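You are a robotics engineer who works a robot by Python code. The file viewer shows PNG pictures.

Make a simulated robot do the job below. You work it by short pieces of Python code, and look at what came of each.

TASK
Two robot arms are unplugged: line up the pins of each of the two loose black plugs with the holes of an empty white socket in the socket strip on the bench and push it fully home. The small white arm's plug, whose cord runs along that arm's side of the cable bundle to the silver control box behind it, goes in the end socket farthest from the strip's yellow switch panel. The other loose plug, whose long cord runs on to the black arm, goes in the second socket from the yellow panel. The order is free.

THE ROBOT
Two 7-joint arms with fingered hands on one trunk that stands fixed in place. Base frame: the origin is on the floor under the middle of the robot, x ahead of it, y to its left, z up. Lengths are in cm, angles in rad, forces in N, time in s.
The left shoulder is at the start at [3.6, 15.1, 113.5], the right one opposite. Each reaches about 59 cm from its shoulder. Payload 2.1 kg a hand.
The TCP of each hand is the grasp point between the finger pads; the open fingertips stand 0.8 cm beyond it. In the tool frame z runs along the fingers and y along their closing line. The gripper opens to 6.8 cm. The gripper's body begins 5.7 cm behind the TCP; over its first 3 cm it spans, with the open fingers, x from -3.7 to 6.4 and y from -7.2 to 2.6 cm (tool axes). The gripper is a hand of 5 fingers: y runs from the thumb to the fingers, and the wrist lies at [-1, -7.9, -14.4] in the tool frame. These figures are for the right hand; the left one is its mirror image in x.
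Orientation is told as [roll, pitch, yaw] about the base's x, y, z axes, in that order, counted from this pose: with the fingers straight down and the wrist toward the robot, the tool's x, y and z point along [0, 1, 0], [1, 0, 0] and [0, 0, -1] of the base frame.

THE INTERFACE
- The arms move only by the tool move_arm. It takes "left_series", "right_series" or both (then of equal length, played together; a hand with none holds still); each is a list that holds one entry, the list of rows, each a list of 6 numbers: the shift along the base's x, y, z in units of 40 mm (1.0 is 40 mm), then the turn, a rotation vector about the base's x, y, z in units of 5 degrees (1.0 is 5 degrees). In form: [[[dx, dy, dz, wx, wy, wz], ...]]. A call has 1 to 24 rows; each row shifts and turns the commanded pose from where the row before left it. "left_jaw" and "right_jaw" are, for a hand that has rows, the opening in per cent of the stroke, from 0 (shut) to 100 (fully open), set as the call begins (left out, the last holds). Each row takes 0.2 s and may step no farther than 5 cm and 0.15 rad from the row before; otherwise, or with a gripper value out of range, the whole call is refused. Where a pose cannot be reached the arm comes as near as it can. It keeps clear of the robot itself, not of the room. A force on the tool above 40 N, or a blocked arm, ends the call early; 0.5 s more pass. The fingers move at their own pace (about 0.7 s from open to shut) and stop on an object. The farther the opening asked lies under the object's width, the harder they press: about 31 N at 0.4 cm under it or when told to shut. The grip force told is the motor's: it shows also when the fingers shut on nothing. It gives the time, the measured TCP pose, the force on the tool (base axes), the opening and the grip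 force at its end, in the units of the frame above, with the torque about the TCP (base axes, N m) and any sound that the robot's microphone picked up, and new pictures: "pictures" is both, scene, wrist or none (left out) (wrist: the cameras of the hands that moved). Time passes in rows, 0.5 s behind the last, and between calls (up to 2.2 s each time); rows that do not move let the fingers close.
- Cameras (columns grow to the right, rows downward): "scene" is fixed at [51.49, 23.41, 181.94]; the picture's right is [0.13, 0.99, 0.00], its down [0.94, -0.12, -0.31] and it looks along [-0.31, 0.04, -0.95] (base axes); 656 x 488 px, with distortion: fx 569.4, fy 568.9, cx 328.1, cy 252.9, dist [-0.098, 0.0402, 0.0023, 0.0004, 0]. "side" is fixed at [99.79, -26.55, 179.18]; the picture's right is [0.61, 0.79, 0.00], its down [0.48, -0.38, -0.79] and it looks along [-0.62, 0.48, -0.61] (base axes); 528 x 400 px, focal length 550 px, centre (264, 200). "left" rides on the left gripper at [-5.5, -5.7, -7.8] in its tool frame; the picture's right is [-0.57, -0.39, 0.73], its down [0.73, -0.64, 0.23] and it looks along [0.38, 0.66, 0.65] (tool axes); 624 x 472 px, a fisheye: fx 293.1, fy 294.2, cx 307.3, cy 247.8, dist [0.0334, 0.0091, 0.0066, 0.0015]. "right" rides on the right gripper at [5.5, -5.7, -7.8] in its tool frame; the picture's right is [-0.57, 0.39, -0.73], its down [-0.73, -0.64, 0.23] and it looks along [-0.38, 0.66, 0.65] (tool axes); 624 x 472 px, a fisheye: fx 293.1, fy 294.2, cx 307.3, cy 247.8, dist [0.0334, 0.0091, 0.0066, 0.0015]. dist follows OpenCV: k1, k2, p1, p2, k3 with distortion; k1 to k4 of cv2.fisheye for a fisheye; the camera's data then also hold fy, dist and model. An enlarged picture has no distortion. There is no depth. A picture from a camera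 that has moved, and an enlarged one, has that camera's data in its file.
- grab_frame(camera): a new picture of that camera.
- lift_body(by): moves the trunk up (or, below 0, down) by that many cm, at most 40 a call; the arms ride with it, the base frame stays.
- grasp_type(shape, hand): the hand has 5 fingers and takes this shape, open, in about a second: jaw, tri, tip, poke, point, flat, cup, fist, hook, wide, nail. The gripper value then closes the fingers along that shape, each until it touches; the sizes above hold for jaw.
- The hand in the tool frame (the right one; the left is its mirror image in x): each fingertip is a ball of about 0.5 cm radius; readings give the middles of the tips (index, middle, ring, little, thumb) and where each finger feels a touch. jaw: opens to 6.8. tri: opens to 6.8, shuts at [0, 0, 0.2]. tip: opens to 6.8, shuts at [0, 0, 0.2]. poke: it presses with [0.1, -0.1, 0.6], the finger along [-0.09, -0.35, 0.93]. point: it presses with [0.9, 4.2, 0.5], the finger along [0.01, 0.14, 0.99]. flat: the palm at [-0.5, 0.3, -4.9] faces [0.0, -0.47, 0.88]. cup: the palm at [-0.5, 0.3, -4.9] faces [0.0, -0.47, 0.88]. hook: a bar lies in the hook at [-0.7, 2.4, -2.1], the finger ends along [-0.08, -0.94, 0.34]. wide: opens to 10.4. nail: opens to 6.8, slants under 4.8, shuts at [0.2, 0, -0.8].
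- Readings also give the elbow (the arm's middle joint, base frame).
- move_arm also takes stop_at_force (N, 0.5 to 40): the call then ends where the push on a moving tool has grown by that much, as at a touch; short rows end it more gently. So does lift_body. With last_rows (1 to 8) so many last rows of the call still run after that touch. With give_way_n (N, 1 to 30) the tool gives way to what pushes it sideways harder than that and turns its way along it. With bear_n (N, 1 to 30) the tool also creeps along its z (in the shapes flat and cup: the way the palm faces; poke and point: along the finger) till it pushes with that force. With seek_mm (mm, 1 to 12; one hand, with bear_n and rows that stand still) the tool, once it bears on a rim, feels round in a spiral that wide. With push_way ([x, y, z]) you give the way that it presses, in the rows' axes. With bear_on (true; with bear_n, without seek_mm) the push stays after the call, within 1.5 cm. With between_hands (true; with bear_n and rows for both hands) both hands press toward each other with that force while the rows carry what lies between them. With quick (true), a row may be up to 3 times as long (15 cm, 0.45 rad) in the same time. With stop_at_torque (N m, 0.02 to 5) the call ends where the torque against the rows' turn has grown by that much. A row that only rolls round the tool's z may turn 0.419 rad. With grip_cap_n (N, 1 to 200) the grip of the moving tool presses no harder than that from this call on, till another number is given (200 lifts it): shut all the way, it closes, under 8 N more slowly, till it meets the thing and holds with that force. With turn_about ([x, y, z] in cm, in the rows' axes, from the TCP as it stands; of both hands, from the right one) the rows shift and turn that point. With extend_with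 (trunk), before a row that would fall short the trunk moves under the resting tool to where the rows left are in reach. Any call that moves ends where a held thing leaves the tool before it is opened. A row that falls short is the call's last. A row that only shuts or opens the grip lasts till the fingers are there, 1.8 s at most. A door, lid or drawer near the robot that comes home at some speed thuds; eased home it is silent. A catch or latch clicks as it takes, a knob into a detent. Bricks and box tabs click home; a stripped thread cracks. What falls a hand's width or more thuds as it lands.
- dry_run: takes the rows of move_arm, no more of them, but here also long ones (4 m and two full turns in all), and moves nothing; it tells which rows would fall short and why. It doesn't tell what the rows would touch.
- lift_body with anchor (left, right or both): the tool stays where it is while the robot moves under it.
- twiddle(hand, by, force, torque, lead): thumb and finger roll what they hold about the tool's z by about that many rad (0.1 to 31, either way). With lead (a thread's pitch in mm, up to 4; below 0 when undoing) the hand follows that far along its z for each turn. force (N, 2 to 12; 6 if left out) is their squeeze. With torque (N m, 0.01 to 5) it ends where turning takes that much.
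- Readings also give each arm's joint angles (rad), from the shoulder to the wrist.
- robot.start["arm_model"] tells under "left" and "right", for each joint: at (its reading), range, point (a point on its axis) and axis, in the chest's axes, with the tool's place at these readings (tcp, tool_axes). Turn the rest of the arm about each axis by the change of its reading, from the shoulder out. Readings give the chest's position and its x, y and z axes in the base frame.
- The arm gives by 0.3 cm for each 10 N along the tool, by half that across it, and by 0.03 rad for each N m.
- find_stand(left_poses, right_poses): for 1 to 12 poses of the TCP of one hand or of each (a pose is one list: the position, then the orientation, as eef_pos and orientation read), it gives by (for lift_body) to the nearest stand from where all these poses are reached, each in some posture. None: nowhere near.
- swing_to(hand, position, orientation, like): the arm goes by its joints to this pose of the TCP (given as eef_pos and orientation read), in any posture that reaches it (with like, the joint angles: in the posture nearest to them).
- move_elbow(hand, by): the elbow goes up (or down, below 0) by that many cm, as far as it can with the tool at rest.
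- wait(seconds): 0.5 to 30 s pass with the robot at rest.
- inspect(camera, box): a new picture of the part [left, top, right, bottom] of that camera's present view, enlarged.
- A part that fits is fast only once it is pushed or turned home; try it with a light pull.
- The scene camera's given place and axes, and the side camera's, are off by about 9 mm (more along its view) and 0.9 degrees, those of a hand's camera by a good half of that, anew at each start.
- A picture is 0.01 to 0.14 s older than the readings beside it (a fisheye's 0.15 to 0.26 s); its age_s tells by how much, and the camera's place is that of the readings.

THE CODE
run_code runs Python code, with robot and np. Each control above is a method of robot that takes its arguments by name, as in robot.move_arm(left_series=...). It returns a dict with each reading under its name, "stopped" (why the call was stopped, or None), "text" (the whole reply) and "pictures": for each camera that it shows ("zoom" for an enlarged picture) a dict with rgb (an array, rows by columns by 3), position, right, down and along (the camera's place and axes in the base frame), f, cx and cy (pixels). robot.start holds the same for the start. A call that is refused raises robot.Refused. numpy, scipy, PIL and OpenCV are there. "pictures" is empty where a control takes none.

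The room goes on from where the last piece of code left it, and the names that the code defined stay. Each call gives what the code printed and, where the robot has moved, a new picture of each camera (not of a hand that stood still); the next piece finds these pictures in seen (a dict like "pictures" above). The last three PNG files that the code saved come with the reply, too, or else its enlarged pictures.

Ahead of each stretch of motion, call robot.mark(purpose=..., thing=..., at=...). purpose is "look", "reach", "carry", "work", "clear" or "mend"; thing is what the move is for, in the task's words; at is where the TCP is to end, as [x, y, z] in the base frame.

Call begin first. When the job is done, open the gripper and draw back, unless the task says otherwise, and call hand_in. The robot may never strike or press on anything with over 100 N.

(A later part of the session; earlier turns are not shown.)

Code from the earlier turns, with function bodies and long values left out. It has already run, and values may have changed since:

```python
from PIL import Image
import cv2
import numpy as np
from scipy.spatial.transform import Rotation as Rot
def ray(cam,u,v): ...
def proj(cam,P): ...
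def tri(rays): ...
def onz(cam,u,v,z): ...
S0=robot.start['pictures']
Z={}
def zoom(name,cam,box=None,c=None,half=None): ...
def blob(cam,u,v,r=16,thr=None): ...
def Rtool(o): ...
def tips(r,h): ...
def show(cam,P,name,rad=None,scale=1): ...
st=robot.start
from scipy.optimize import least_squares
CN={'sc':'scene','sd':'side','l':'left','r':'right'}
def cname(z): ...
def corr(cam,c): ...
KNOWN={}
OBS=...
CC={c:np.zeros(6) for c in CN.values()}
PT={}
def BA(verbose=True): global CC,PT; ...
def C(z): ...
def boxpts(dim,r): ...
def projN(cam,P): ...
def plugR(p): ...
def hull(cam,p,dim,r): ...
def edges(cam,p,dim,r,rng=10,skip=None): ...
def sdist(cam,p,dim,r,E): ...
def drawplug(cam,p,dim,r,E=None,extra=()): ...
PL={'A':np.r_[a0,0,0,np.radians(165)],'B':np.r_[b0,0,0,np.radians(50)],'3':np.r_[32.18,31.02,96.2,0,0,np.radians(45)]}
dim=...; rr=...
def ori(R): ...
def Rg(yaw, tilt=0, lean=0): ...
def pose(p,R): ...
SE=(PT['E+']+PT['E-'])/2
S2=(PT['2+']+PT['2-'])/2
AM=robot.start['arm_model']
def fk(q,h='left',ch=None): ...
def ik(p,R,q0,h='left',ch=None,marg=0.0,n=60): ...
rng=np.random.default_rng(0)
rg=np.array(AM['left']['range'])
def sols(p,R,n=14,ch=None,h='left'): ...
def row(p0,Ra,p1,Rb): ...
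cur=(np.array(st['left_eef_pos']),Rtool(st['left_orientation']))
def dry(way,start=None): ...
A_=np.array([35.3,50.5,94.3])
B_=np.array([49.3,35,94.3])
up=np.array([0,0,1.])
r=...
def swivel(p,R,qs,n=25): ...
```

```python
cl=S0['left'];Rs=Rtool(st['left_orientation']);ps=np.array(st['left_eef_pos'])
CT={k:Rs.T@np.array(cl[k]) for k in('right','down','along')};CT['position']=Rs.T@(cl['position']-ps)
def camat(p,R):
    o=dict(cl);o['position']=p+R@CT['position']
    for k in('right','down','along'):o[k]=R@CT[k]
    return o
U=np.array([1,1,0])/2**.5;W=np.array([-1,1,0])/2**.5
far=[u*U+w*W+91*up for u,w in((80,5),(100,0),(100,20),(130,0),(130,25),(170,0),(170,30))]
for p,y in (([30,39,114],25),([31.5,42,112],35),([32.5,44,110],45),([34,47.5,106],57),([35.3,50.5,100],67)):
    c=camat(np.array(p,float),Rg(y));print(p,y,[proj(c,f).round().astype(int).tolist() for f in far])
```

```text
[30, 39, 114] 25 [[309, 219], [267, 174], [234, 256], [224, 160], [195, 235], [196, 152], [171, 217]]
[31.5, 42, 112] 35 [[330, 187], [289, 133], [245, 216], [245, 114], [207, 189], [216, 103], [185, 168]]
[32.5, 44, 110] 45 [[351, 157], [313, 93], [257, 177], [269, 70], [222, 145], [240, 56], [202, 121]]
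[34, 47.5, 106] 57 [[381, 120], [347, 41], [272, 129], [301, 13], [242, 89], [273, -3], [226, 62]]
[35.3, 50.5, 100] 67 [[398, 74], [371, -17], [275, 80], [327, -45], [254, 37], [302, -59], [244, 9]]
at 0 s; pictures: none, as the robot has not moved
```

```python
from scipy.spatial.transform import Slerp
CMD=[cur[0].copy(),Rg(0)]
def brief(r):
    print('t',r['t'],'stopped:',r['stopped']);
    for k in('left_eef_pos','left_orientation','left_wrist_force','left_ft_torque','left_gripper_width','left_grip_force','left_fingertips','left_joint angles','left_elbow','chest position'): print(' ',k,r.get(k))
    known={'stopped','text','t','pictures','chest position','chest axes','trunk travel left (down, up)'}
    for k,v in r.items():
        if k not in known and not k.startswith('right_') and k not in('left_eef_pos','left_orientation','left_wrist_force','left_ft_torque','left_gripper_width','left_grip_force','left_fingertips','left_joint angles','left_elbow','left_shape'): print('  *',k,v)
def plan(way,n=None,v=3.0,w=0.11,smooth=0.0):
    # way: list of (p,R); path through them, eased at both ends
    Ps=np.array([CMD[0]]+[np.array(a[0],float) for a in way]);Rs_=Rot.from_matrix([CMD[1]]+[a[1] for a in way])
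    seg=np.maximum(np.maximum(np.linalg.norm(np.diff(Ps,axis=0),axis=1)/v,(Rs_[1:]*Rs_[:-1].inv()).magnitude()/w),1e-3)
    s=np.r_[0,np.cumsum(seg)]
    n=n or min(24,int(np.ceil(s[-1]+1.5)))
    sp=np.minimum(1,np.minimum(np.arange(n)+1,n-np.arange(n))/2.6);t=np.minimum(np.r_[0,np.cumsum(sp)]/sp.sum()*s[-1],s[-1])
    P=np.stack([np.interp(t,s,Ps[:,i]) for i in range(3)],1);Rr=Slerp(s,Rs_)(t).as_matrix()
    for k in range(int(smooth)): P[1:-1]=0.25*P[:-2]+0.5*P[1:-1]+0.25*P[2:]
    return [row(P[i],Rr[i],P[i+1],Rr[i+1]) for i in range(n)]
LAST={}
def go(way,n=None,v=3.0,w=0.11,smooth=0,**kw):
    global LAST
    rows=plan(way,n,v,w,smooth)
    r=robot.move_arm(left_series=[rows],**kw);LAST=r
    if r['stopped']: CMD[0]=np.array(r['left_eef_pos']);CMD[1]=Rtool(r['left_orientation'])
    else: CMD[0]=np.array(way[-1][0],float);CMD[1]=way[-1][1]
    brief(r);return r
robot.mark(purpose='reach',thing='loose black plug nearest the end socket',at=[35.3,50.5,94.3])
r=robot.grasp_type(shape='tri',hand='left');print(r['left_fingertips'])
r=go([([32.5,44,110],Rg(45))],left_jaw=88)
```

```text
[[-0.55, 3.74, 0.18], [0.56, 3.91, 0.27], [1.63, -0.55, -3.3], [2.33, -0.64, -3.55], [0.02, -3.95, 0.18]]
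t 3.4 stopped: None
  left_eef_pos [32.65, 44.2, 109.94]
  left_orientation [0.003, 0.002, 0.782]
  left_wrist_force [0.0, 0.2, 0.1]
  left_ft_torque [0.0, -0.01, 0.0]
  left_gripper_width 6.11
  left_grip_force 0.1
  left_fingertips [[-0.5, 3.51, 0.3], [0.62, 3.41, 0.35], [1.66, -0.46, -3.66], [2.41, -0.46, -4.04], [-0.01, -3.47, 0.17]]
  left_joint angles [-0.113, 1.758, 0.48, 1.473, 1.293, -1.395, 0.738]
  left_elbow [6.65, 36.34, 118.45]
  chest position [2.1, 0.18, 113.68]
  * left joints allow a turn about the tool's z of [1.222, -1.571]
at 3 s; pictures: scene, left, side
```

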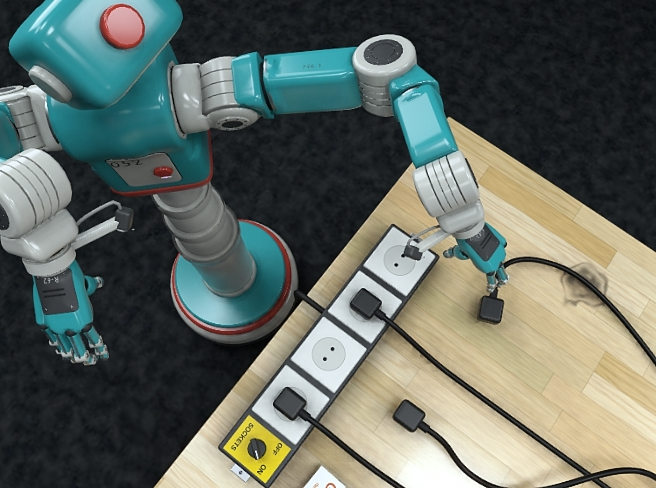

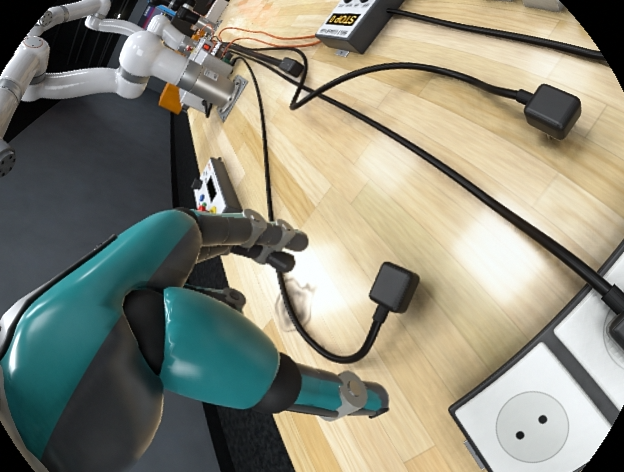

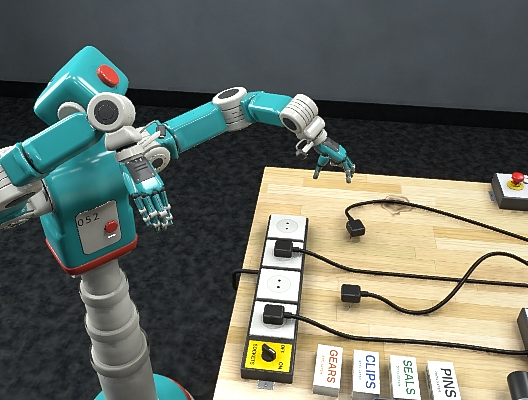

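```python
def zrot(name,box,f,k=3,sc=1.6):
    z=zoom(name,'left',box);im=np.rot90(z['rgb'],k).copy();Image.fromarray(cv2.resize(im,None,fx=sc,fy=sc,interpolation=cv2.INTER_CUBIC)).save(f)
zrot('l_far',[170,0,340,170],'a.png');zrot('l_far2',[190,10,280,100],'b.png');zrot('l_far3',[235,30,325,120],'c.png')
```

```text
l_far {'position': array([ 32.6 ,  36.38, 117.8 ]), 'right': array([ 0.12, -0.67, -0.73]), 'down': array([-0.97,  0.07, -0.23]), 'along': array([ 0.2 ,  0.73, -0.65]), 'f': 699.7, 'cx': 488.4, 'cy': 813.6, 'age_s': 0.213, 'rgb': (624, 624, 3)}
l_far2 {'position': array([ 32.6 ,  36.38, 117.8 ]), 'right': array([ 0.12, -0.67, -0.73]), 'down': array([-0.97,  0.07, -0.23]), 'along': array([ 0.2 ,  0.73, -0.65]), 'f': 1195.8, 'cx': 687.9, 'cy': 1275.6, 'age_s': 0.213, 'rgb': (624, 624, 3)}
l_far3 {'position': array([ 32.6 ,  36.38, 117.8 ]), 'right': array([ 0.12, -0.67, -0.73]), 'down': array([-0.97,  0.07, -0.23]), 'along': array([ 0.2 ,  0.73, -0.65]), 'f': 1405.1, 'cx': 472.8, 'cy': 1271.7, 'age_s': 0.213, 'rgb': (624, 624, 3)}
at 3 s; pictures: a.png, b.png, c.png
```

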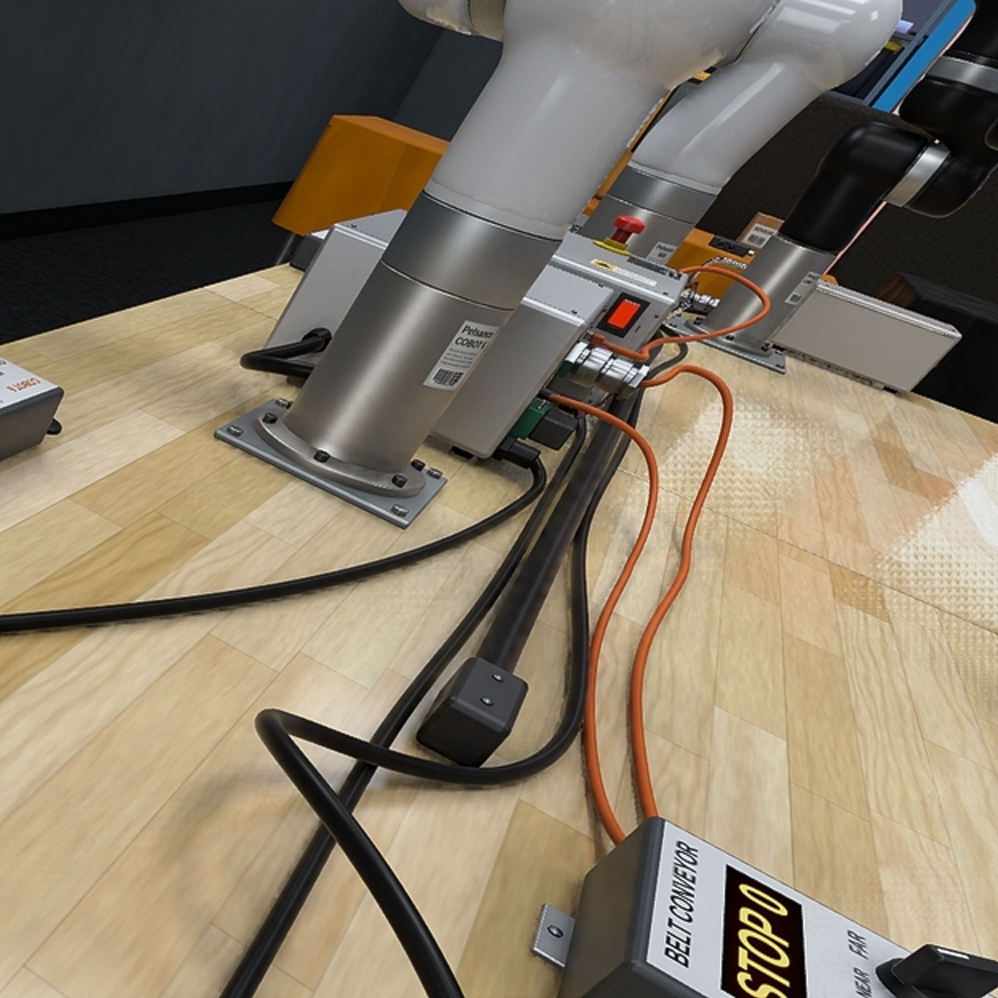

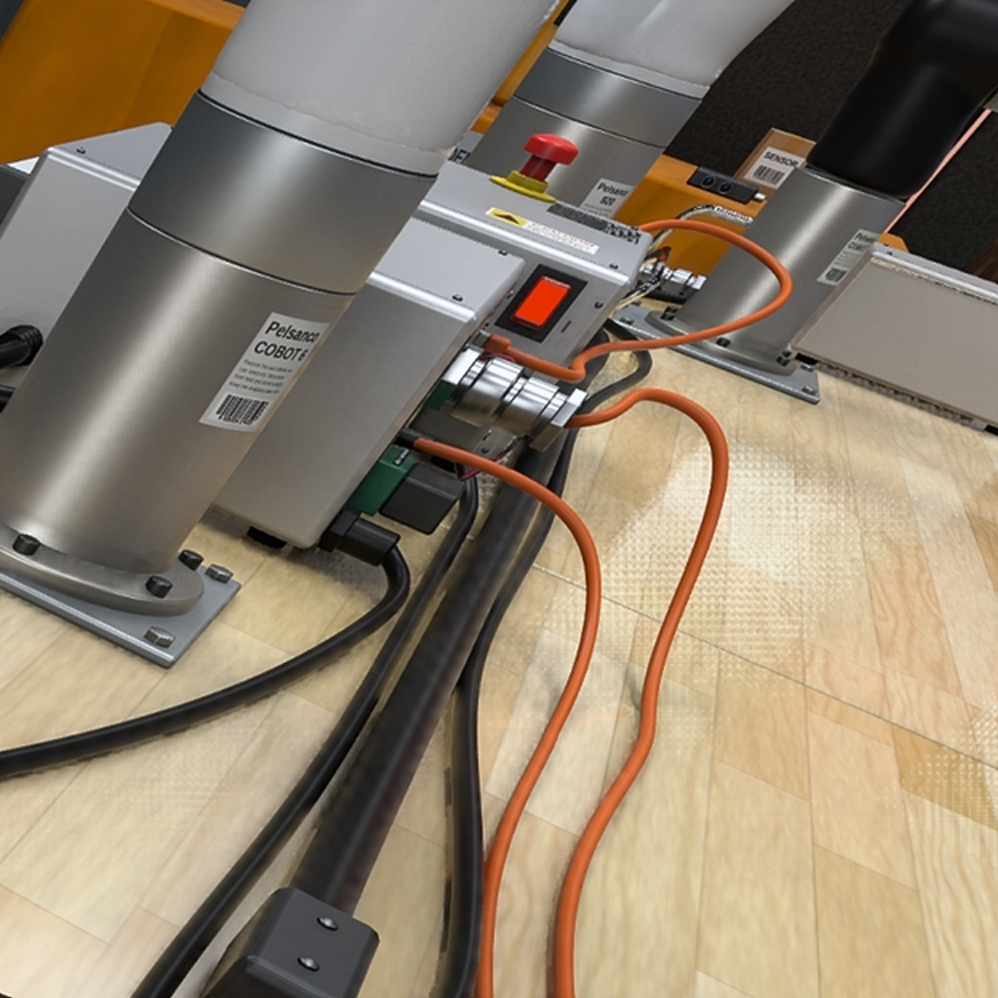

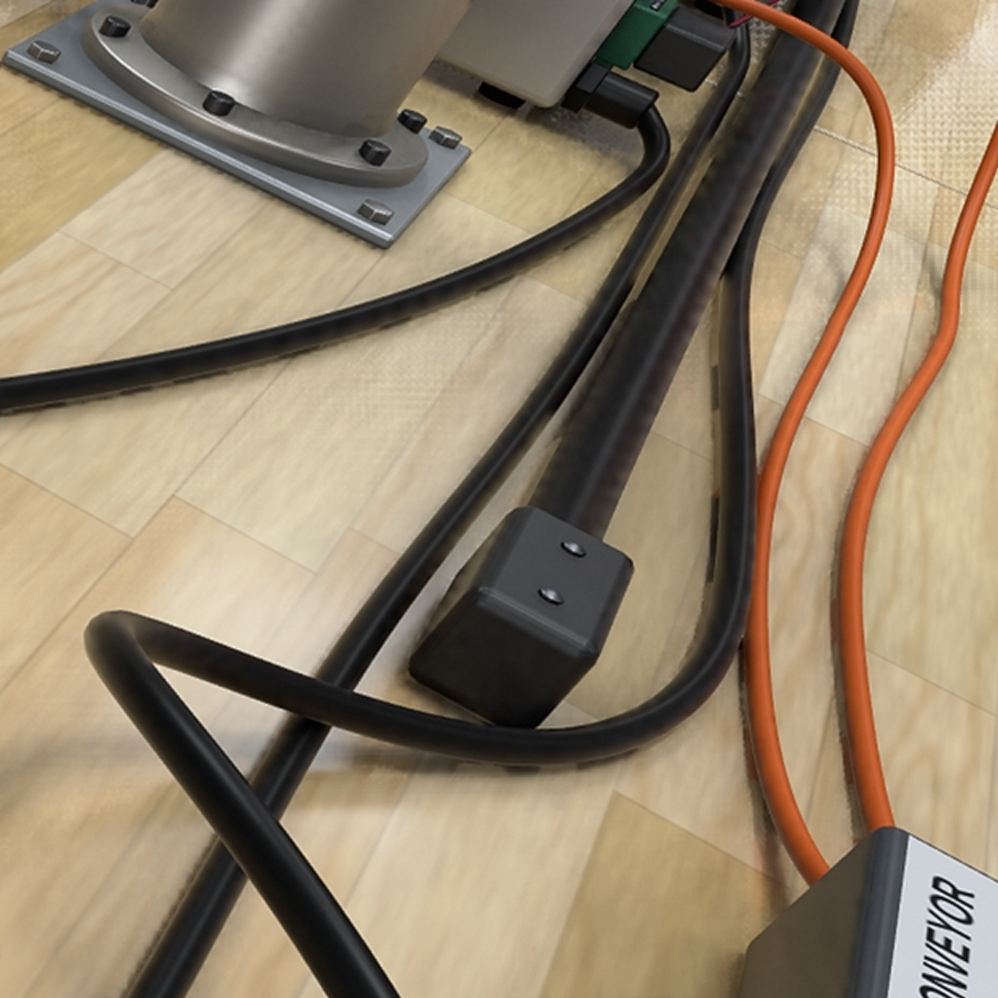

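```python
zoom('l_E1','left',[490,385,575,470]);zoom('l_A1','left',[355,248,435,328]);zoom('l_B1','left',[510,70,590,150])
def addhole(z,n,r=None):
    c=C(z);uv=proj(c,PT[n]);d=(PT[n]-c['position'])@c['along']
    r=r or int(c['f']*0.55/d)
    b=blob(Z[z],*uv,r);b=blob(Z[z],*b,r);print(z,n,'pred',uv,'seen',np.array(b));OBS.append((z,n,b,1.2))
addhole('l_E1','E+');addhole('l_E1','E-')
BA()
SE=(PT['E+']+PT['E-'])/2;S2=(PT['2+']+PT['2-'])/2;print(SE,S2)
def fitplug(p,zs,rngs=(14,8,5),prior=None):
    cams={z:C(z) for z in zs};p=p.copy()
    for rg_ in rngs:
        E={z:edges(cams[z],p,dim,rr,rg_) for z in zs}
        f=lambda x:np.concatenate([sdist(cams[z],x,dim,rr,E[z]) for z in zs if len(E[z])]+([prior(x)] if prior else []))
        s=least_squares(f,p,loss='cauchy',f_scale=1.5,max_nfev=30,x_scale=[1,1,1,.3,.3,.3]);p=s.x
    print(p[:3],np.degrees(p[3:]),'med',np.median(np.abs(s.fun)))
    return p,[drawplug(cams[z],p,dim,rr,E[z]) for z in zs]
def strip(ims,f,h=420): Image.fromarray(np.hstack([cv2.resize(i,(int(i.shape[1]*h/i.shape[0]),h),interpolation=cv2.INTER_AREA) for i in ims])).save(f)
PL['A'],ims=fitplug(PL['A'],['sc_A','sd_A','l_A','l_A1']);strip(ims,'a.png')
PL['B'],ims=fitplug(PL['B'],['sc_B','sd_B','l_B','l_B1']);strip(ims,'b.png')
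Image.fromarray(Z['l_E1']['rgb']).save('c.png')
```

```text
l_E1 {'position': array([ 32.6 ,  36.38, 117.8 ]), 'right': array([ 0.12, -0.67, -0.73]), 'down': array([-0.97,  0.07, -0.23]), 'along': array([ 0.2 ,  0.73, -0.65]), 'f': 799.5, 'cx': -609.2, 'cy': -425.6, 'age_s': 0.213, 'rgb': (624, 624, 3)}
l_A1 {'position': array([ 32.6 ,  36.38, 117.8 ]), 'right': array([ 0.12, -0.67, -0.73]), 'down': array([-0.97,  0.07, -0.23]), 'along': array([ 0.2 ,  0.73, -0.65]), 'f': 2018.3, 'cx': -331.1, 'cy': 12.0, 'age_s': 0.213, 'rgb': (624, 624, 3)}
l_B1 {'position': array([ 32.6 ,  36.38, 117.8 ]), 'right': array([ 0.12, -0.67, -0.73]), 'down': array([-0.97,  0.07, -0.23]), 'along': array([ 0.2 ,  0.73, -0.65]), 'f': 876.2, 'cx': -735.7, 'cy': 914.5, 'age_s': 0.213, 'rgb': (624, 624, 3)}
l_E1 E+ pred [199.49 302.95] seen [192.16 277.84]
l_E1 E- pred [304.68 258.7 ] seen [296.51 232.08]
scene [-0.98 -0.58  0.95] [-0.3   0.43  0.45]
side [-0.28 -0.06 -0.17] [-0.3   0.19 -0.14]
left [-0.01 -0.18  0.39] [ 0.18 -0.18  0.18]
right [-0.09 -0.2   0.15] [-0.11 -0.06  0.38]
2+ [38.28 25.3  94.7 ] [0.06 0.06 0.11]
2- [39.63 23.95 94.69] [0.07 0.06 0.11]
E+ [25.12 38.54 94.69] [0.05 0.05 0.11]
E- [26.47 37.18 94.7 ] [0.05 0.05 0.11]
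T1 [45.46 35.96 90.72] [0.1  0.12 0.25]
T2 [48.51 32.72 90.81] [0.1  0.11 0.24]
T3 [51.18 29.97 90.69] [0.1  0.11 0.24]
Y1 [46.21 11.64 93.74] [0.09 0.08 0.13]
Y2 [51.89 17.29 93.74] [0.1  0.08 0.13]
Y3 [56.19 13.02 93.76] [0.11 0.09 0.13]
Y4 [50.48  7.38 93.75] [0.11 0.09 0.13]
[('r_strip', 'Y1', [-0.0, -4.1]), ('r_strip', 'Y3', [-1.7, 4.6]), ('sc_R', 'R3', [10.4, 4.9]), ('sd_L', 'L2', [-5.1, 0.4]), ('l_tips', 'L1', [2.7, -9.0]), ('l_tips', 'L2', [1.0, -6.5]), ('l_tips', 'L3', [6.1, -5.4])]
[25.8  37.86 94.69] [38.95 24.63 94.69]
[35.58 50.81 93.92] [ -0.24   0.11 157.51] med 0.6447891721579708
[49.6  35.21 93.89] [ 0.35 -1.65 45.85] med 0.6274117062001778
at 3 s; pictures: a.png, b.png, c.png
```

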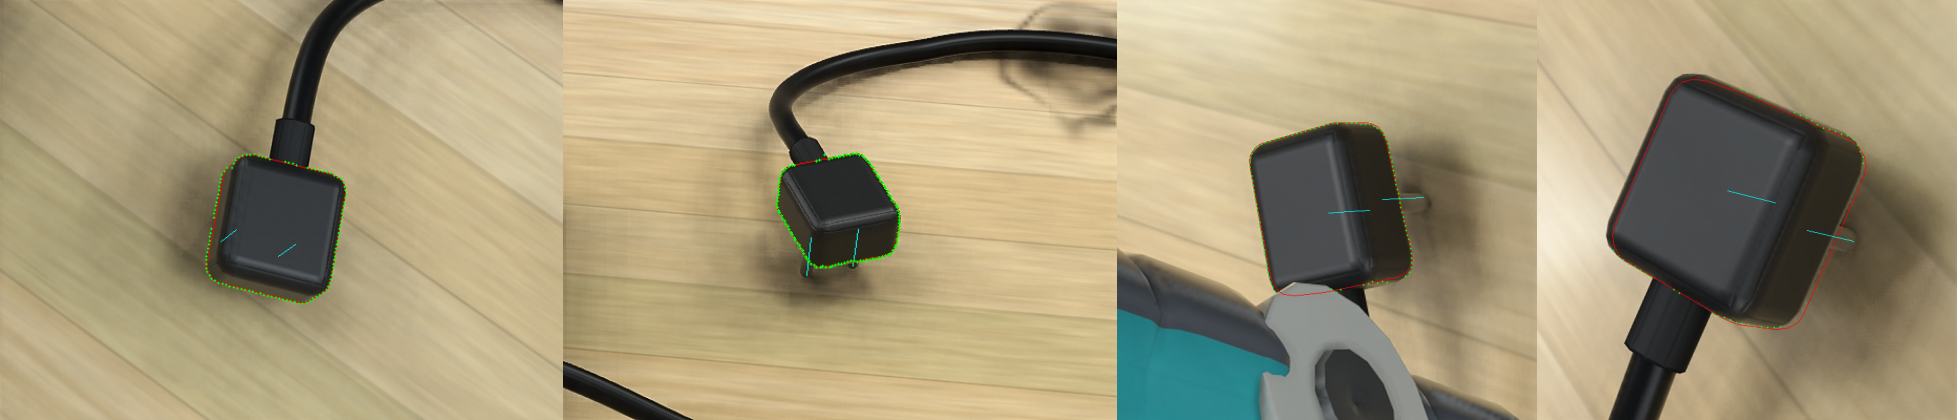

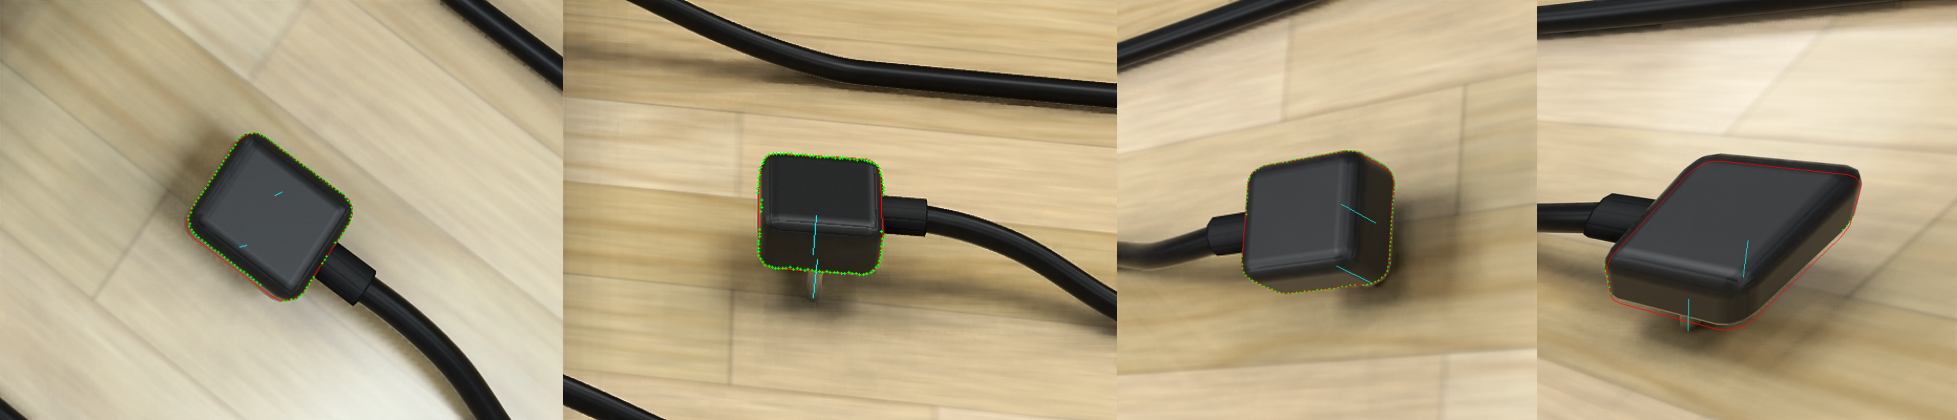

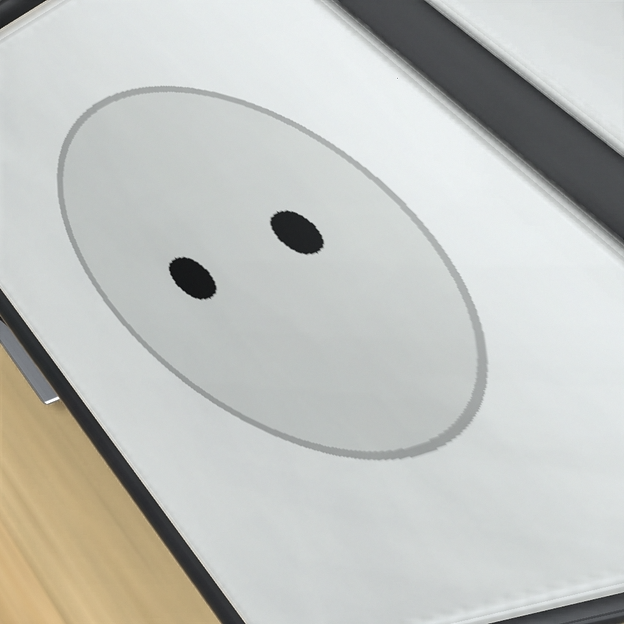

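```python
CMD[0]=np.array(LAST['left_eef_pos'])
robot.mark(purpose='reach',thing="small white arm's plug",at=[35.5,50.7,94.1])
r=go([([35.3,50.2,101.5],Rg(65)),([35.5,50.7,97.8],Rg(67.5))],smooth=1)
zoom('l_A2','left',c=proj(corr(robot.grab_frame(camera='left')['pictures']['left'],CC['left']),PL['A'][:3]),half=75)
```

```text
t 5.9 stopped: None
  left_eef_pos [35.15, 50.55, 98.05]
  left_orientation [0.001, 0.003, 1.177]
  left_wrist_force [-0.4, 1.0, -0.8]
  left_ft_torque [-0.02, -0.01, -0.03]
  left_gripper_width 6.11
  left_grip_force 0.1
  left_fingertips [[-0.5, 3.51, 0.3], [0.62, 3.41, 0.35], [1.66, -0.46, -3.66], [2.41, -0.46, -4.04], [-0.01, -3.47, 0.17]]
  left_joint angles [-0.883, 1.998, 0.454, 1.007, 1.485, -0.888, 1.119]
  left_elbow [13.13, 34.69, 117.63]
  chest position [2.09, 0.38, 113.64]
  * left joints allow a turn about the tool's z of [0.873, -0.524]
l_A2 {'position': array([ 38.18,  43.2 , 105.79]), 'right': array([ 0.37, -0.58, -0.73]), 'down': array([-0.92, -0.31, -0.23]), 'along': array([-0.09,  0.76, -0.65]), 'f': 1050.9, 'cx': 16.3, 'cy': 47.5, 'age_s': 0.206, 'rgb': (624, 624, 3)}
at 6 s; pictures: scene, left, side, 097_zoom.png
```

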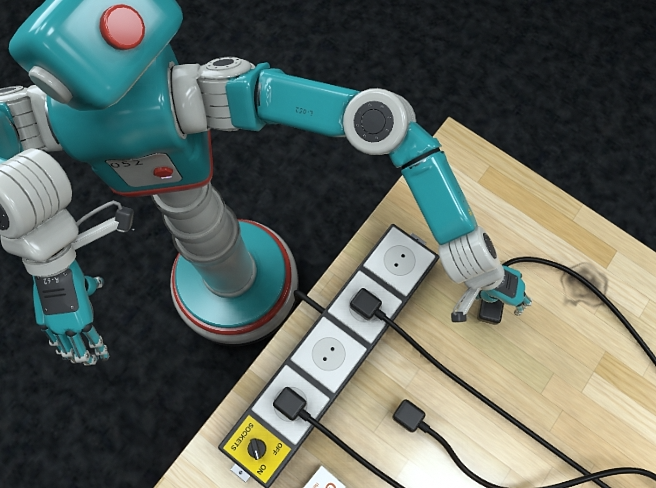

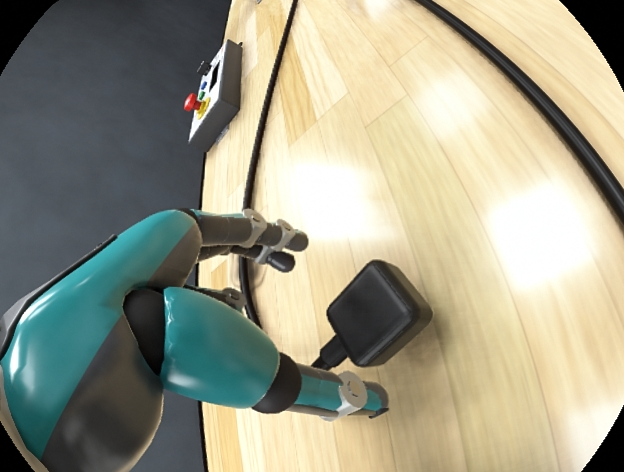

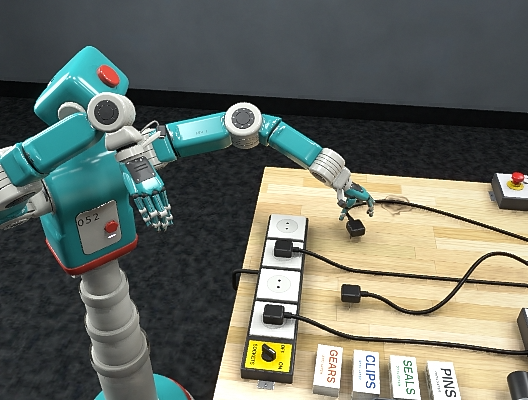

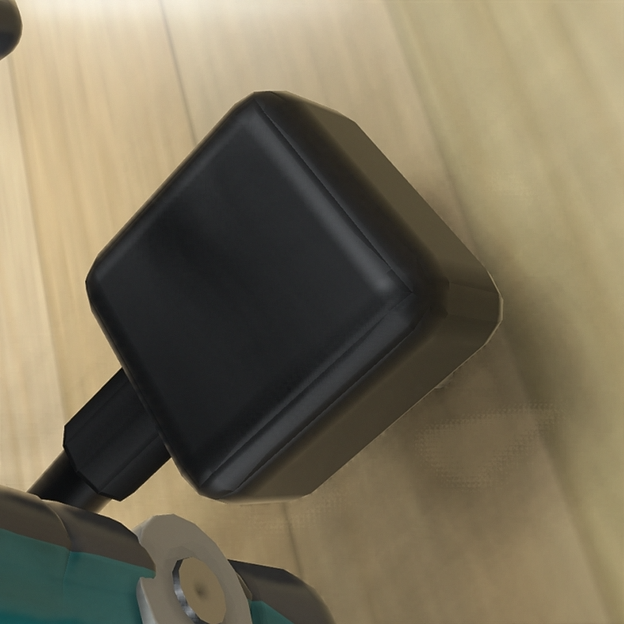

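```python
r2=LAST
zoom('sd_A2','side',[312,185,400,251]);zoom('sc_A2','scene',[445,262,555,344])
pri=lambda x:np.r_[x[3]/0.002,x[4]/0.002]
p,ims=fitplug(PL['A'],['l_A2'],(40,25,12,6),prior=pri)
p1,ims1=fitplug(PL['A'],['l_A1'],(20,12,6),prior=pri)
strip(ims+ims1,'a.png',520)
T=tips(r2,'left');print(T)
show(C('sd_A2'),T[[0,1,4]],'b.png',0.5,2);show(C('sc_A2'),T[[0,1,4]],'c.png',0.5,2)
for z in('sd_A2','sc_A2'):print([proj(C(z),t) for t in T[[0,1,4]]])
```

```text
sd_A2 {'position': array([ 99.79, -26.55, 179.18]), 'right': array([0.61, 0.79, 0.  ]), 'down': array([ 0.48, -0.38, -0.79]), 'along': array([-0.62,  0.48, -0.61]), 'f': 3297.0, 'cx': -288.0, 'cy': 92.0, 'age_s': 0.1, 'rgb': (400, 528, 3)}
sc_A2 {'position': array([ 51.49,  23.41, 181.94]), 'right': array([0.13, 0.99, 0.  ]), 'down': array([ 0.94, -0.12, -0.31]), 'along': array([-0.31,  0.04, -0.95]), 'f': 3301.0, 'cx': -680.6, 'cy': -49.8, 'age_s': 0.066, 'rgb': (489, 656, 3)}
[35.52 50.55 94.31] [  0.02  -0.05 157.41] med 0.5140860953874054
[35.61 50.7  94.28] [ -0.    -0.   157.04] med 0.4710638596169474
[[ 36.96  53.6   97.74]
 [ 35.89  53.94  97.69]
 [ 33.45  50.77 101.71]
 [ 32.76  51.06 102.09]
 [ 33.83  47.34  97.89]]
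[array([348.53, 175.12]), array([334.29, 158.89]), array([176.36, 194.08])]
[array([426.58, 290.  ]), array([428.81, 248.24]), array([164.21, 203.26])]
at 6 s; pictures: a.png, b.png, c.png
```

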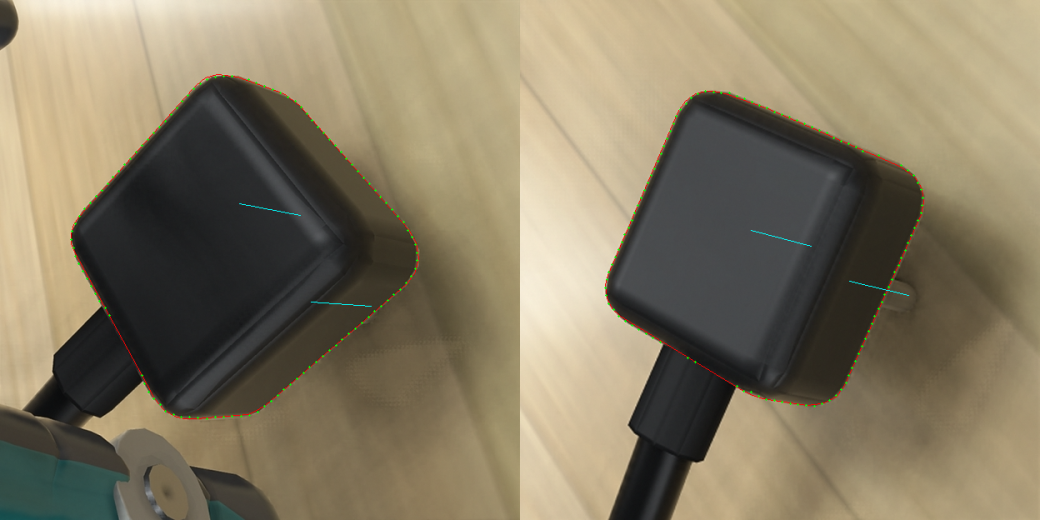

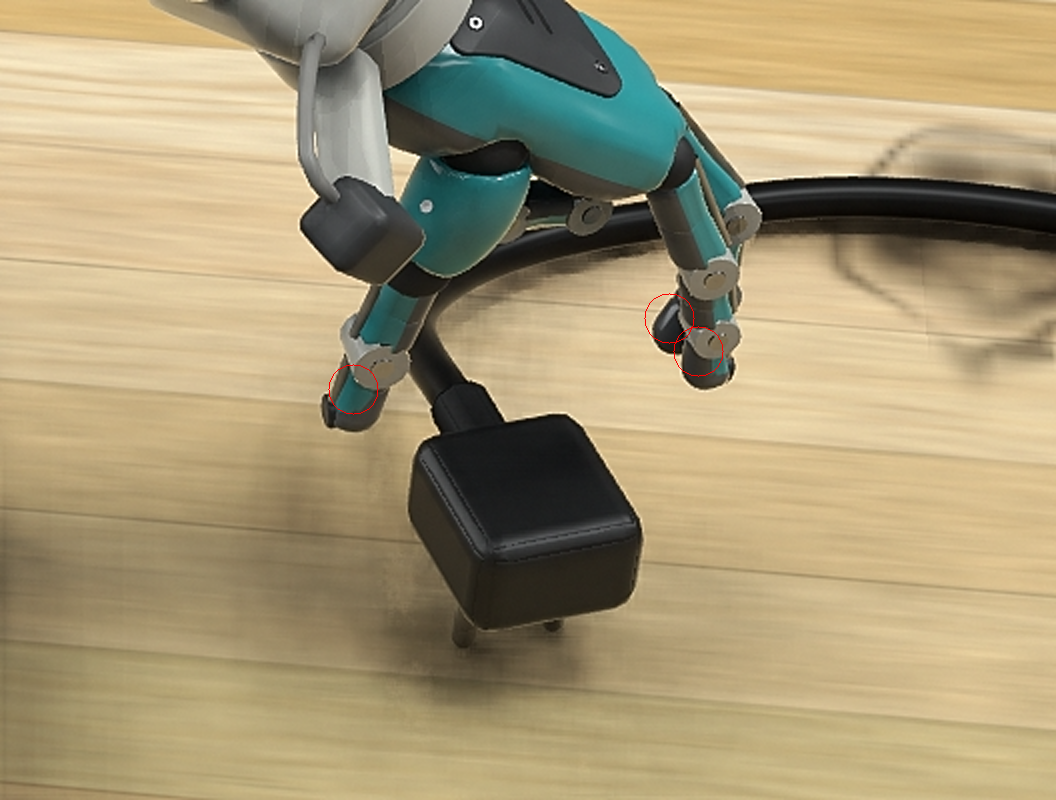

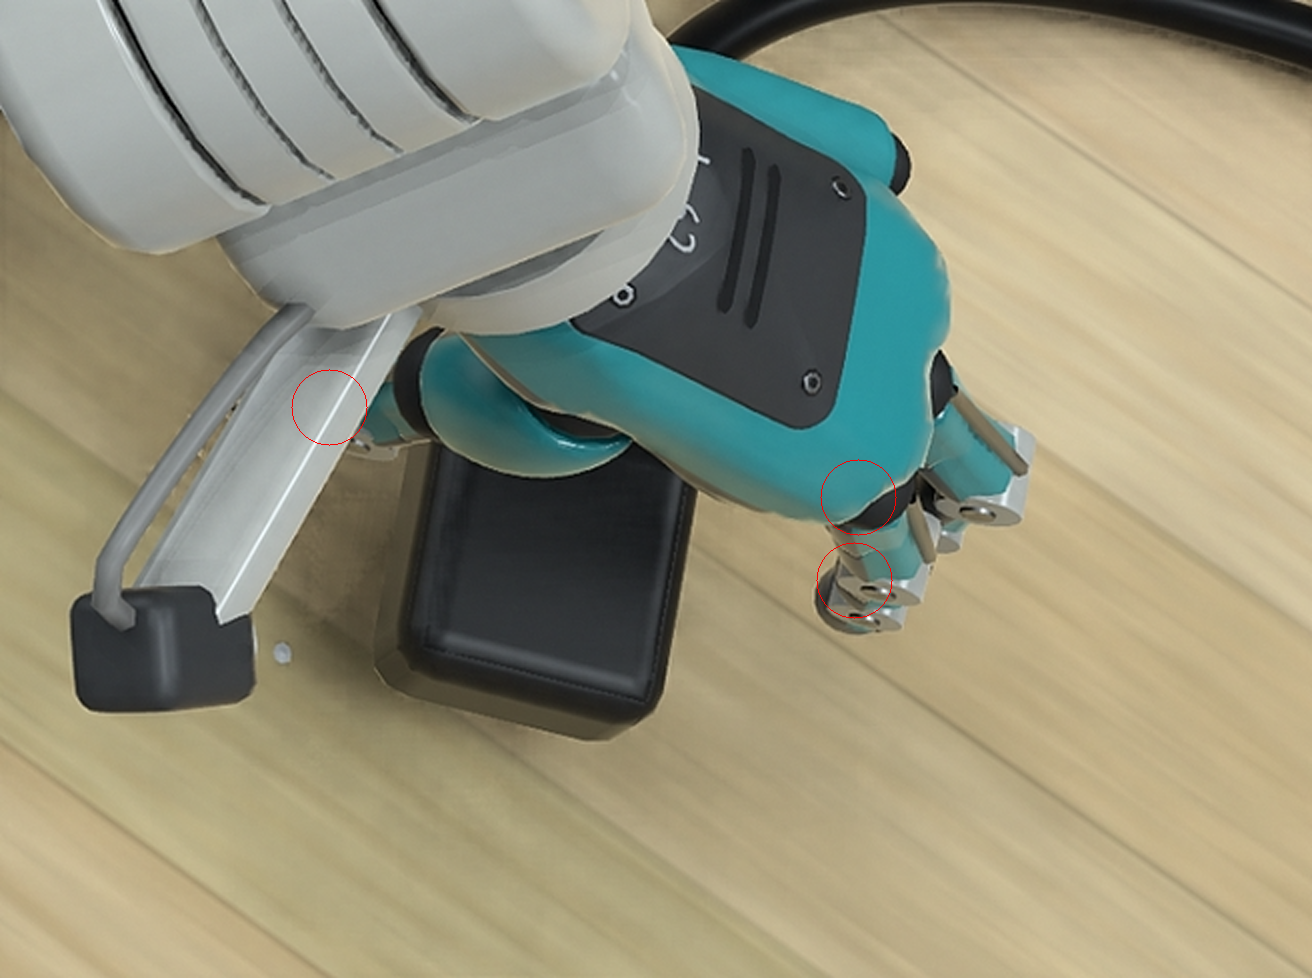

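```python
zoom('l_tips2','left',[220,200,420,440])
Image.fromarray(Z['l_tips2']['rgb']).save('a.png')
POSE={0:(ps,Rs),1:(np.array([32.65,44.2,109.94]),Rtool([0.003,0.002,0.782])),2:(np.array(r2['left_eef_pos']),Rtool(r2['left_orientation']))}
def poseid(z):
    for k,(p,R) in POSE.items():
        if np.linalg.norm(p+R@CT['position']-Z[z]['position'])<0.12: return k
for z in Z:
    if z.startswith('l_'):
        k=poseid(z);p,R=POSE[k];print(z,k,R.T@(Z[z]['position']-p),np.round(R.T@Z[z]['along'],4).tolist())
c=C('l_tips2');print([proj(c,t) for t in T])
```

```text
l_tips2 {'position': array([ 38.18,  43.2 , 105.79]), 'right': array([ 0.37, -0.58, -0.73]), 'down': array([-0.92, -0.31, -0.23]), 'along': array([-0.09,  0.76, -0.65]), 'f': 649.6, 'cx': 275.4, 'cy': 111.3, 'age_s': 0.206, 'rgb': (624, 624, 3)}
l_strip 0 [-5.27 -5.69 -7.71] [0.3754, 0.6644, 0.6462]
l_Y 0 [-5.27 -5.69 -7.71] [0.3754, 0.6644, 0.6462]
l_tips 0 [-5.27 -5.69 -7.71] [0.3754, 0.6644, 0.6462]
l_0 0 [-5.27 -5.69 -7.71] [0.3754, 0.6644, 0.6462]
l_B 0 [-5.27 -5.69 -7.71] [0.3754, 0.6644, 0.6462]
l_A 0 [-5.27 -5.69 -7.71] [0.3754, 0.6644, 0.6462]
l_3 0 [-5.27 -5.69 -7.71] [0.3754, 0.6644, 0.6462]
Traceback (most recent call last):
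  File "code25", line 10, in <module>
    k=poseid(z);p,R=POSE[k];print(z,k,R.T@(Z[z]['position']-p),np.round(R.T@Z[z]['along'],4).tolist())
                    ~~~~^^^
KeyError: None
at 6 s; pictures: a.png
```

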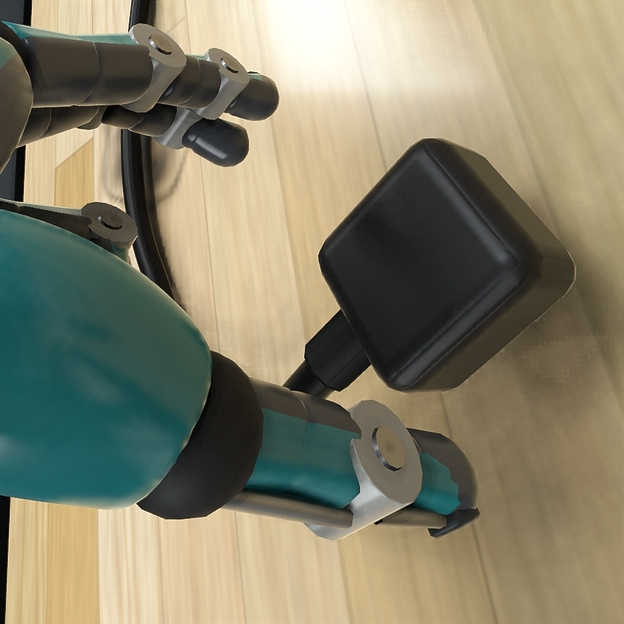

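```python
np.set_printoptions(precision=3,suppress=True)
for z,k in(('l_0',0),('l_E1',1),('l_A2',2)):
    p,R=POSE[k];c=Z[z];print(z,R.T@(c['position']-p),R.T@c['right'],R.T@c['down'],R.T@c['along'], 'tcp from cam',c['position']-R@np.array([-5.5,-5.7,-7.8]),p)
c=S0['right'];R=Rtool(st['right_orientation']);print(R.T@(c['position']-st['right_eef_pos']),R.T@c['along'])
for z,q in(('0',st),('2',r2)):
    print(fk(q['left_joint angles'],ch=(np.array(q['chest position']),np.array(q['chest axes']).T))[0])
print(r2['text'])
```

```text
l_0 [-5.272 -5.685 -7.714] [-0.567 -0.387  0.727] [ 0.733 -0.64   0.232] [0.375 0.664 0.646] tcp from cam [ 26.644  31.728 122.274] [ 26.63  31.5  122.36]
l_E1 [-5.49  -5.562 -7.865] [-0.565 -0.389  0.727] [ 0.734 -0.639  0.228] [0.376 0.663 0.647] tcp from cam [ 32.741  44.305 110.005] [ 32.65  44.2  109.94]
l_A2 [-5.611 -5.648 -7.729] [-0.566 -0.388  0.727] [ 0.734 -0.64   0.23 ] [0.376 0.664 0.647] tcp from cam [35.272 50.555 97.978] [35.15 50.55 98.05]
[ 5.689 -5.666 -7.719] [-0.378  0.663  0.646]
[ 26.295  31.368 122.533]
[34.816 50.49  98.229]
t: 5.9
left_eef_pos: [35.15, 50.55, 98.05]
left_orientation: [0.001, 0.003, 1.177]
left_wrist_force: [-0.4, 1.0, -0.8]
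left_ft_torque: [-0.02, -0.01, -0.03]
left_gripper_width: 6.11
left_grip_force: 0.1
left_shape: tri
left_fingertips: [[-0.5, 3.51, 0.3], [0.62, 3.41, 0.35], [1.66, -0.46, -3.66], [2.41, -0.46, -4.04], [-0.01, -3.47, 0.17]]
left_joint angles: [-0.883, 1.998, 0.454, 1.007, 1.485, -0.888, 1.119]
left_elbow: [13.13, 34.69, 117.63]
right_eef_pos: [36.32, 1.14, 124.3]
right_orientation: [-0.001, 0.001, 0.002]
right_wrist_force: [0.2, -0.5, 0.0]
right_ft_torque: [-0.04, -0.02, 0.0]
right_gripper_width: 6.73
right_grip_force: 0.1
right_shape: jaw
right_fingertips: [[0.36, 3.78, 0.19], [-0.68, 3.98, 0.32], [-1.78, 3.88, 0.03], [-2.83, 3.67, -1.16], [0.05, -3.81, 0.14]]
right_joint angles: [2.396, 0.14, -1.473, 1.138, -1.522, 1.714, -2.135]
right_elbow: [19.74, -15.56, 128.49]
left joints allow a turn about the tool's z of: [0.873, -0.524]
trunk travel left (down, up): [-37.5, 52.9]
chest position: [2.09, 0.38, 113.64]
chest axes: [[0.9971, -0.0002, -0.0767], [0.0, 1.0, -0.0023], [0.0767, 0.0023, 0.997]]
at 6 s; pictures: none, as the robot has not moved
```

```python
CAMP=np.array([-5.5,-5.7,-7.8]);BT=np.array([CT['right'],CT['down'],CT['along']]).T
BT=np.array([[-0.566,-0.388,0.727],[0.7337,-0.6397,0.230],[0.3757,0.6637,0.6467]]).T;u_,_,v_=np.linalg.svd(BT);BT=u_@v_
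def toolfromcam(c):
    B=np.array([c['right'],c['down'],c['along']]).T;u_,_,v_=np.linalg.svd(B);R=u_@v_@BT.T
    return c['position']-R@CAMP,R
PCAM=[]
def poseid(z):
    for k,p in enumerate(PCAM):
        if np.linalg.norm(p-Z[z]['position'])<0.05: return k
    PCAM.append(Z[z]['position'].copy());return len(PCAM)-1
for z in Z:
    if z.startswith('l_'): poseid(z)
# fingertip sightings: (picture, pose picture, tool point, uv, sigma)
f0=np.array(st['left_fingertips']);f2=np.array(r2['left_fingertips'])
TIP=[(z,'l_0',f0[int(n[1])],uv,s) for z,n,uv,s in OBS if n[0]=='L']
OBS=[o for o in OBS if o[1][0]!='L']
TIP+=[('l_tips2','l_A2',f2[0],(255,97),4),('l_tips2','l_A2',f2[1],(227,145),4),('l_tips2','l_A2',f2[4],(440,468),7),
 ('sd_A2','l_A2',f2[0],(353,182),2.5),('sd_A2','l_A2',f2[1],(337,165),2.5),('sd_A2','l_A2',f2[4],(177,203),2.5),('sc_A2','l_A2',f2[0],(425,299),3)]
SIL={'A':['sc_A','sd_A','l_A','l_A1','l_A2'],'B':['sc_B','sd_B','l_B','l_B1']}
PO={}
def CP(z,CC_=None,PO_=None):
    CC_=CC_ or CC;PO_=PO if PO_ is None else PO_;c=Z[z]
    if z.startswith('l_'): c=corr(c,PO_.get(poseid(z),np.zeros(6)))
    return corr(c,CC_[cname(z)])
C=CP
def BA2(E):
    global CC,PT,PO,dim,rr
    names=sorted({o[1] for o in OBS if o[1] not in KNOWN});cams=list(CN.values());pls=list(SIL)
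    ks=sorted({poseid(z) for z in [o[0] for o in OBS]+[t[1] for t in TIP]+sum(SIL.values(),[]) if z.startswith('l_')})
    x0=np.concatenate([CC[c] for c in cams]+[PT[n] for n in names]+[PO.get(k,np.zeros(6)) for k in ks]+[PL[n] for n in pls]+[dim,[rr]])
    def unpack(x):
        i=24;Cc={c:x[6*j:6*j+6] for j,c in enumerate(cams)};P={n:x[i+3*j:i+3*j+3] for j,n in enumerate(names)};i+=3*len(names)
        O={k:x[i+6*j:i+6*j+6] for j,k in enumerate(ks)};i+=6*len(ks);L={n:x[i+6*j:i+6*j+6] for j,n in enumerate(pls)}
        return Cc,P,O,L,x[-4:-1],x[-1]
    def res(x):
        Cc,P,O,L,d,r_=unpack(x);r=[];cc={}
        def g(z):
            if z not in cc: cc[z]=CP(z,Cc,O)
            return cc[z]
        for z,n,uv,s in OBS: r+=list((proj(g(z),KNOWN[n] if n in KNOWN else P[n])-uv)/s)
        for z,pz,f,uv,s in TIP:
            p,R=toolfromcam(corr(Z[pz],O[poseid(pz)]));r+=list((proj(g(z),p+R@f)-uv)/s)
        for n in pls:
            for z in SIL[n]: r+=list(sdist(g(z),L[n],d,r_,E[n,z])/4)
            r+=[L[n][3]/0.003,L[n][4]/0.015]
        for c in cams:
            k=1 if c in('scene','side') else 0.55
            r+=list(Cc[c][:3]/(np.array([.5,.5,.9])*k))+list(Cc[c][3:]/(0.009*k))
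        for k in ks: r+=list(O[k][:3]/0.1)+list(O[k][3:]/0.002)
        r+=[(P['E+'][2]-P['2-'][2])/0.02,(P['E-'][2]-P['2+'][2])/0.02,(P['Y1'][2]-P['Y2'][2])/0.02,(P['Y4'][2]-P['Y3'][2])/0.02,(L['A'][2]-L['B'][2])/0.02]
        return np.array(r)
    s=least_squares(res,x0,loss='soft_l1',f_scale=1.5,max_nfev=12,x_scale='jac')
    CC,PT,PO,L,dim,rr=unpack(s.x);PL.update(L)
    for c in cams: print(c,CC[c][:3],np.degrees(CC[c][3:]))
    for k in ks: print('pose',k,PO[k][:3],np.degrees(PO[k][3:]))
    for n in('E+','E-','2+','2-','T2'):print(n,PT[n])
    for n in pls: print(n,PL[n][:3],np.degrees(PL[n][3:]))
    print(dim,rr,s.cost)
EDG={}
for n in SIL:
    for z in SIL[n]:
        pz,_=fitplug(PL[n],[z],(40,20,10,5) if z=='l_A2' else (12,8,5),prior=pri);EDG[n,z]=edges(C(z),pz,dim,rr,4)
BA2(EDG)
pt,Rt=toolfromcam(corr(Z['l_A2'],PO[poseid('l_A2')]));print('true tcp',pt,ori(Rt),'plug-tcp',PL['A'][:3]-pt)
```

```text
[35.703 50.531 94.711] [  0.005   0.013 157.423] med 0.24960955797041606
[35.998 50.309 94.453] [  0.003   0.006 157.464] med 0.22986067925229037
[35.281 50.395 94.574] [  5.013  -0.132 156.868] med 0.27229757610489
[35.609 50.699 94.282] [ -0.004  -0.001 157.04 ] med 0.46452505955426204
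[35.521 50.549 94.314] [  0.017  -0.053 157.412] med 0.5140870212883613
[49.559 35.335 93.363] [ 9.217 -0.016 45.948] med 0.25818236871678124
[49.56  35.287 93.8  ] [-0.03  -0.008 46.393] med 0.5162278926626414
[49.396 35.127 94.146] [-0.007 -0.03  45.632] med 0.40063887542726206
[49.59  35.214 94.229] [-0.016 -0.024 45.37 ] med 0.25279201204830315
scene [-0.553 -0.353  0.866] [-0.101  0.136  0.465]
side [0.07  0.108 0.173] [-0.147  0.024 -0.044]
left [-0.086 -0.118  0.491] [ 0.186 -0.058  0.056]
right [-0.085 -0.198  0.062] [-0.019 -0.032  0.446]
pose 0 [-0.047 -0.027 -0.075] [ 0.023 -0.03  -0.049]
pose 1 [ 0.086  0.073 -0.055] [-0.062  0.037  0.076]
pose 2 [ 0.076 -0.019  0.112] [ 0.047 -0.006 -0.034]
E+ [25.103 38.476 94.949]
E- [26.448 37.13  94.952]
2+ [38.246 25.293 94.953]
2- [39.587 23.948 94.95 ]
T2 [48.417 32.676 91.05 ]
A [35.481 50.702 94.104] [  0.033  -0.529 157.515]
B [49.505 35.187 94.099] [ 0.036 -0.658 45.731]
[3.941 3.534 2.385] 0.5679715889466639 54.958563064387555
true tcp [35.313 50.607 97.858] [0.001 0.002 1.177] plug-tcp [ 0.168  0.095 -3.754]
at 6 s; pictures: none, as the robot has not moved
```

```python
np.set_printoptions(precision=2,suppress=True)
r=go([(CMD[0]+[0.17,0.10,-3.35],Rg(67.5))],n=4)
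r=robot.move_arm(left_series=[[[0]*6]*3],left_jaw=0);LAST=r;brief(r)
```

```text
t 7.4 stopped: None
  left_eef_pos [35.37, 50.67, 94.63]
  left_orientation [0.001, 0.003, 1.177]
  left_wrist_force [0.0, -0.4, -0.3]
  left_ft_torque [-0.01, 0.0, 0.04]
  left_gripper_width 6.11
  left_grip_force 0.0
  left_fingertips [[-0.5, 3.51, 0.3], [0.62, 3.41, 0.35], [1.66, -0.46, -3.66], [2.41, -0.46, -4.04], [-0.01, -3.47, 0.17]]
  left_joint angles [-1.058, 2.03, 0.475, 0.946, 1.532, -0.773, 1.155]
  left_elbow [14.41, 34.15, 116.3]
  chest position [2.1, 0.38, 113.64]
  * left joints allow a turn about the tool's z of [0.524, -0.175]
t 9.7 stopped: None
  left_eef_pos [35.38, 50.67, 94.6]
  left_orientation [0.001, 0.003, 1.177]
  left_wrist_force [0.4, 0.3, -0.4]
  left_ft_torque [-0.03, -0.02, 0.02]
  left_gripper_width 2.33
  left_grip_force 30.6
  left_fingertips [[-0.6, 1.38, 0.19], [0.45, 1.45, 0.23], [1.58, -0.52, -4.21], [2.37, -0.5, -4.65], [0.09, -2.48, 0.17]]
  left_joint angles [-1.058, 2.032, 0.475, 0.946, 1.532, -0.773, 1.157]
  left_elbow [14.41, 34.15, 116.3]
  chest position [2.12, 0.4, 113.64]
  * left_mean force [-0.08, -0.03, 0.02]
  * left_touch [[-0.62, 1.23, 0.12], [0.52, 1.34, 0.19], None, None, [0.11, -2.33, 0.22]]
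  * left joints allow a turn about the tool's z of [0.524, -0.175]
at 10 s; pictures: scene, left, side
```

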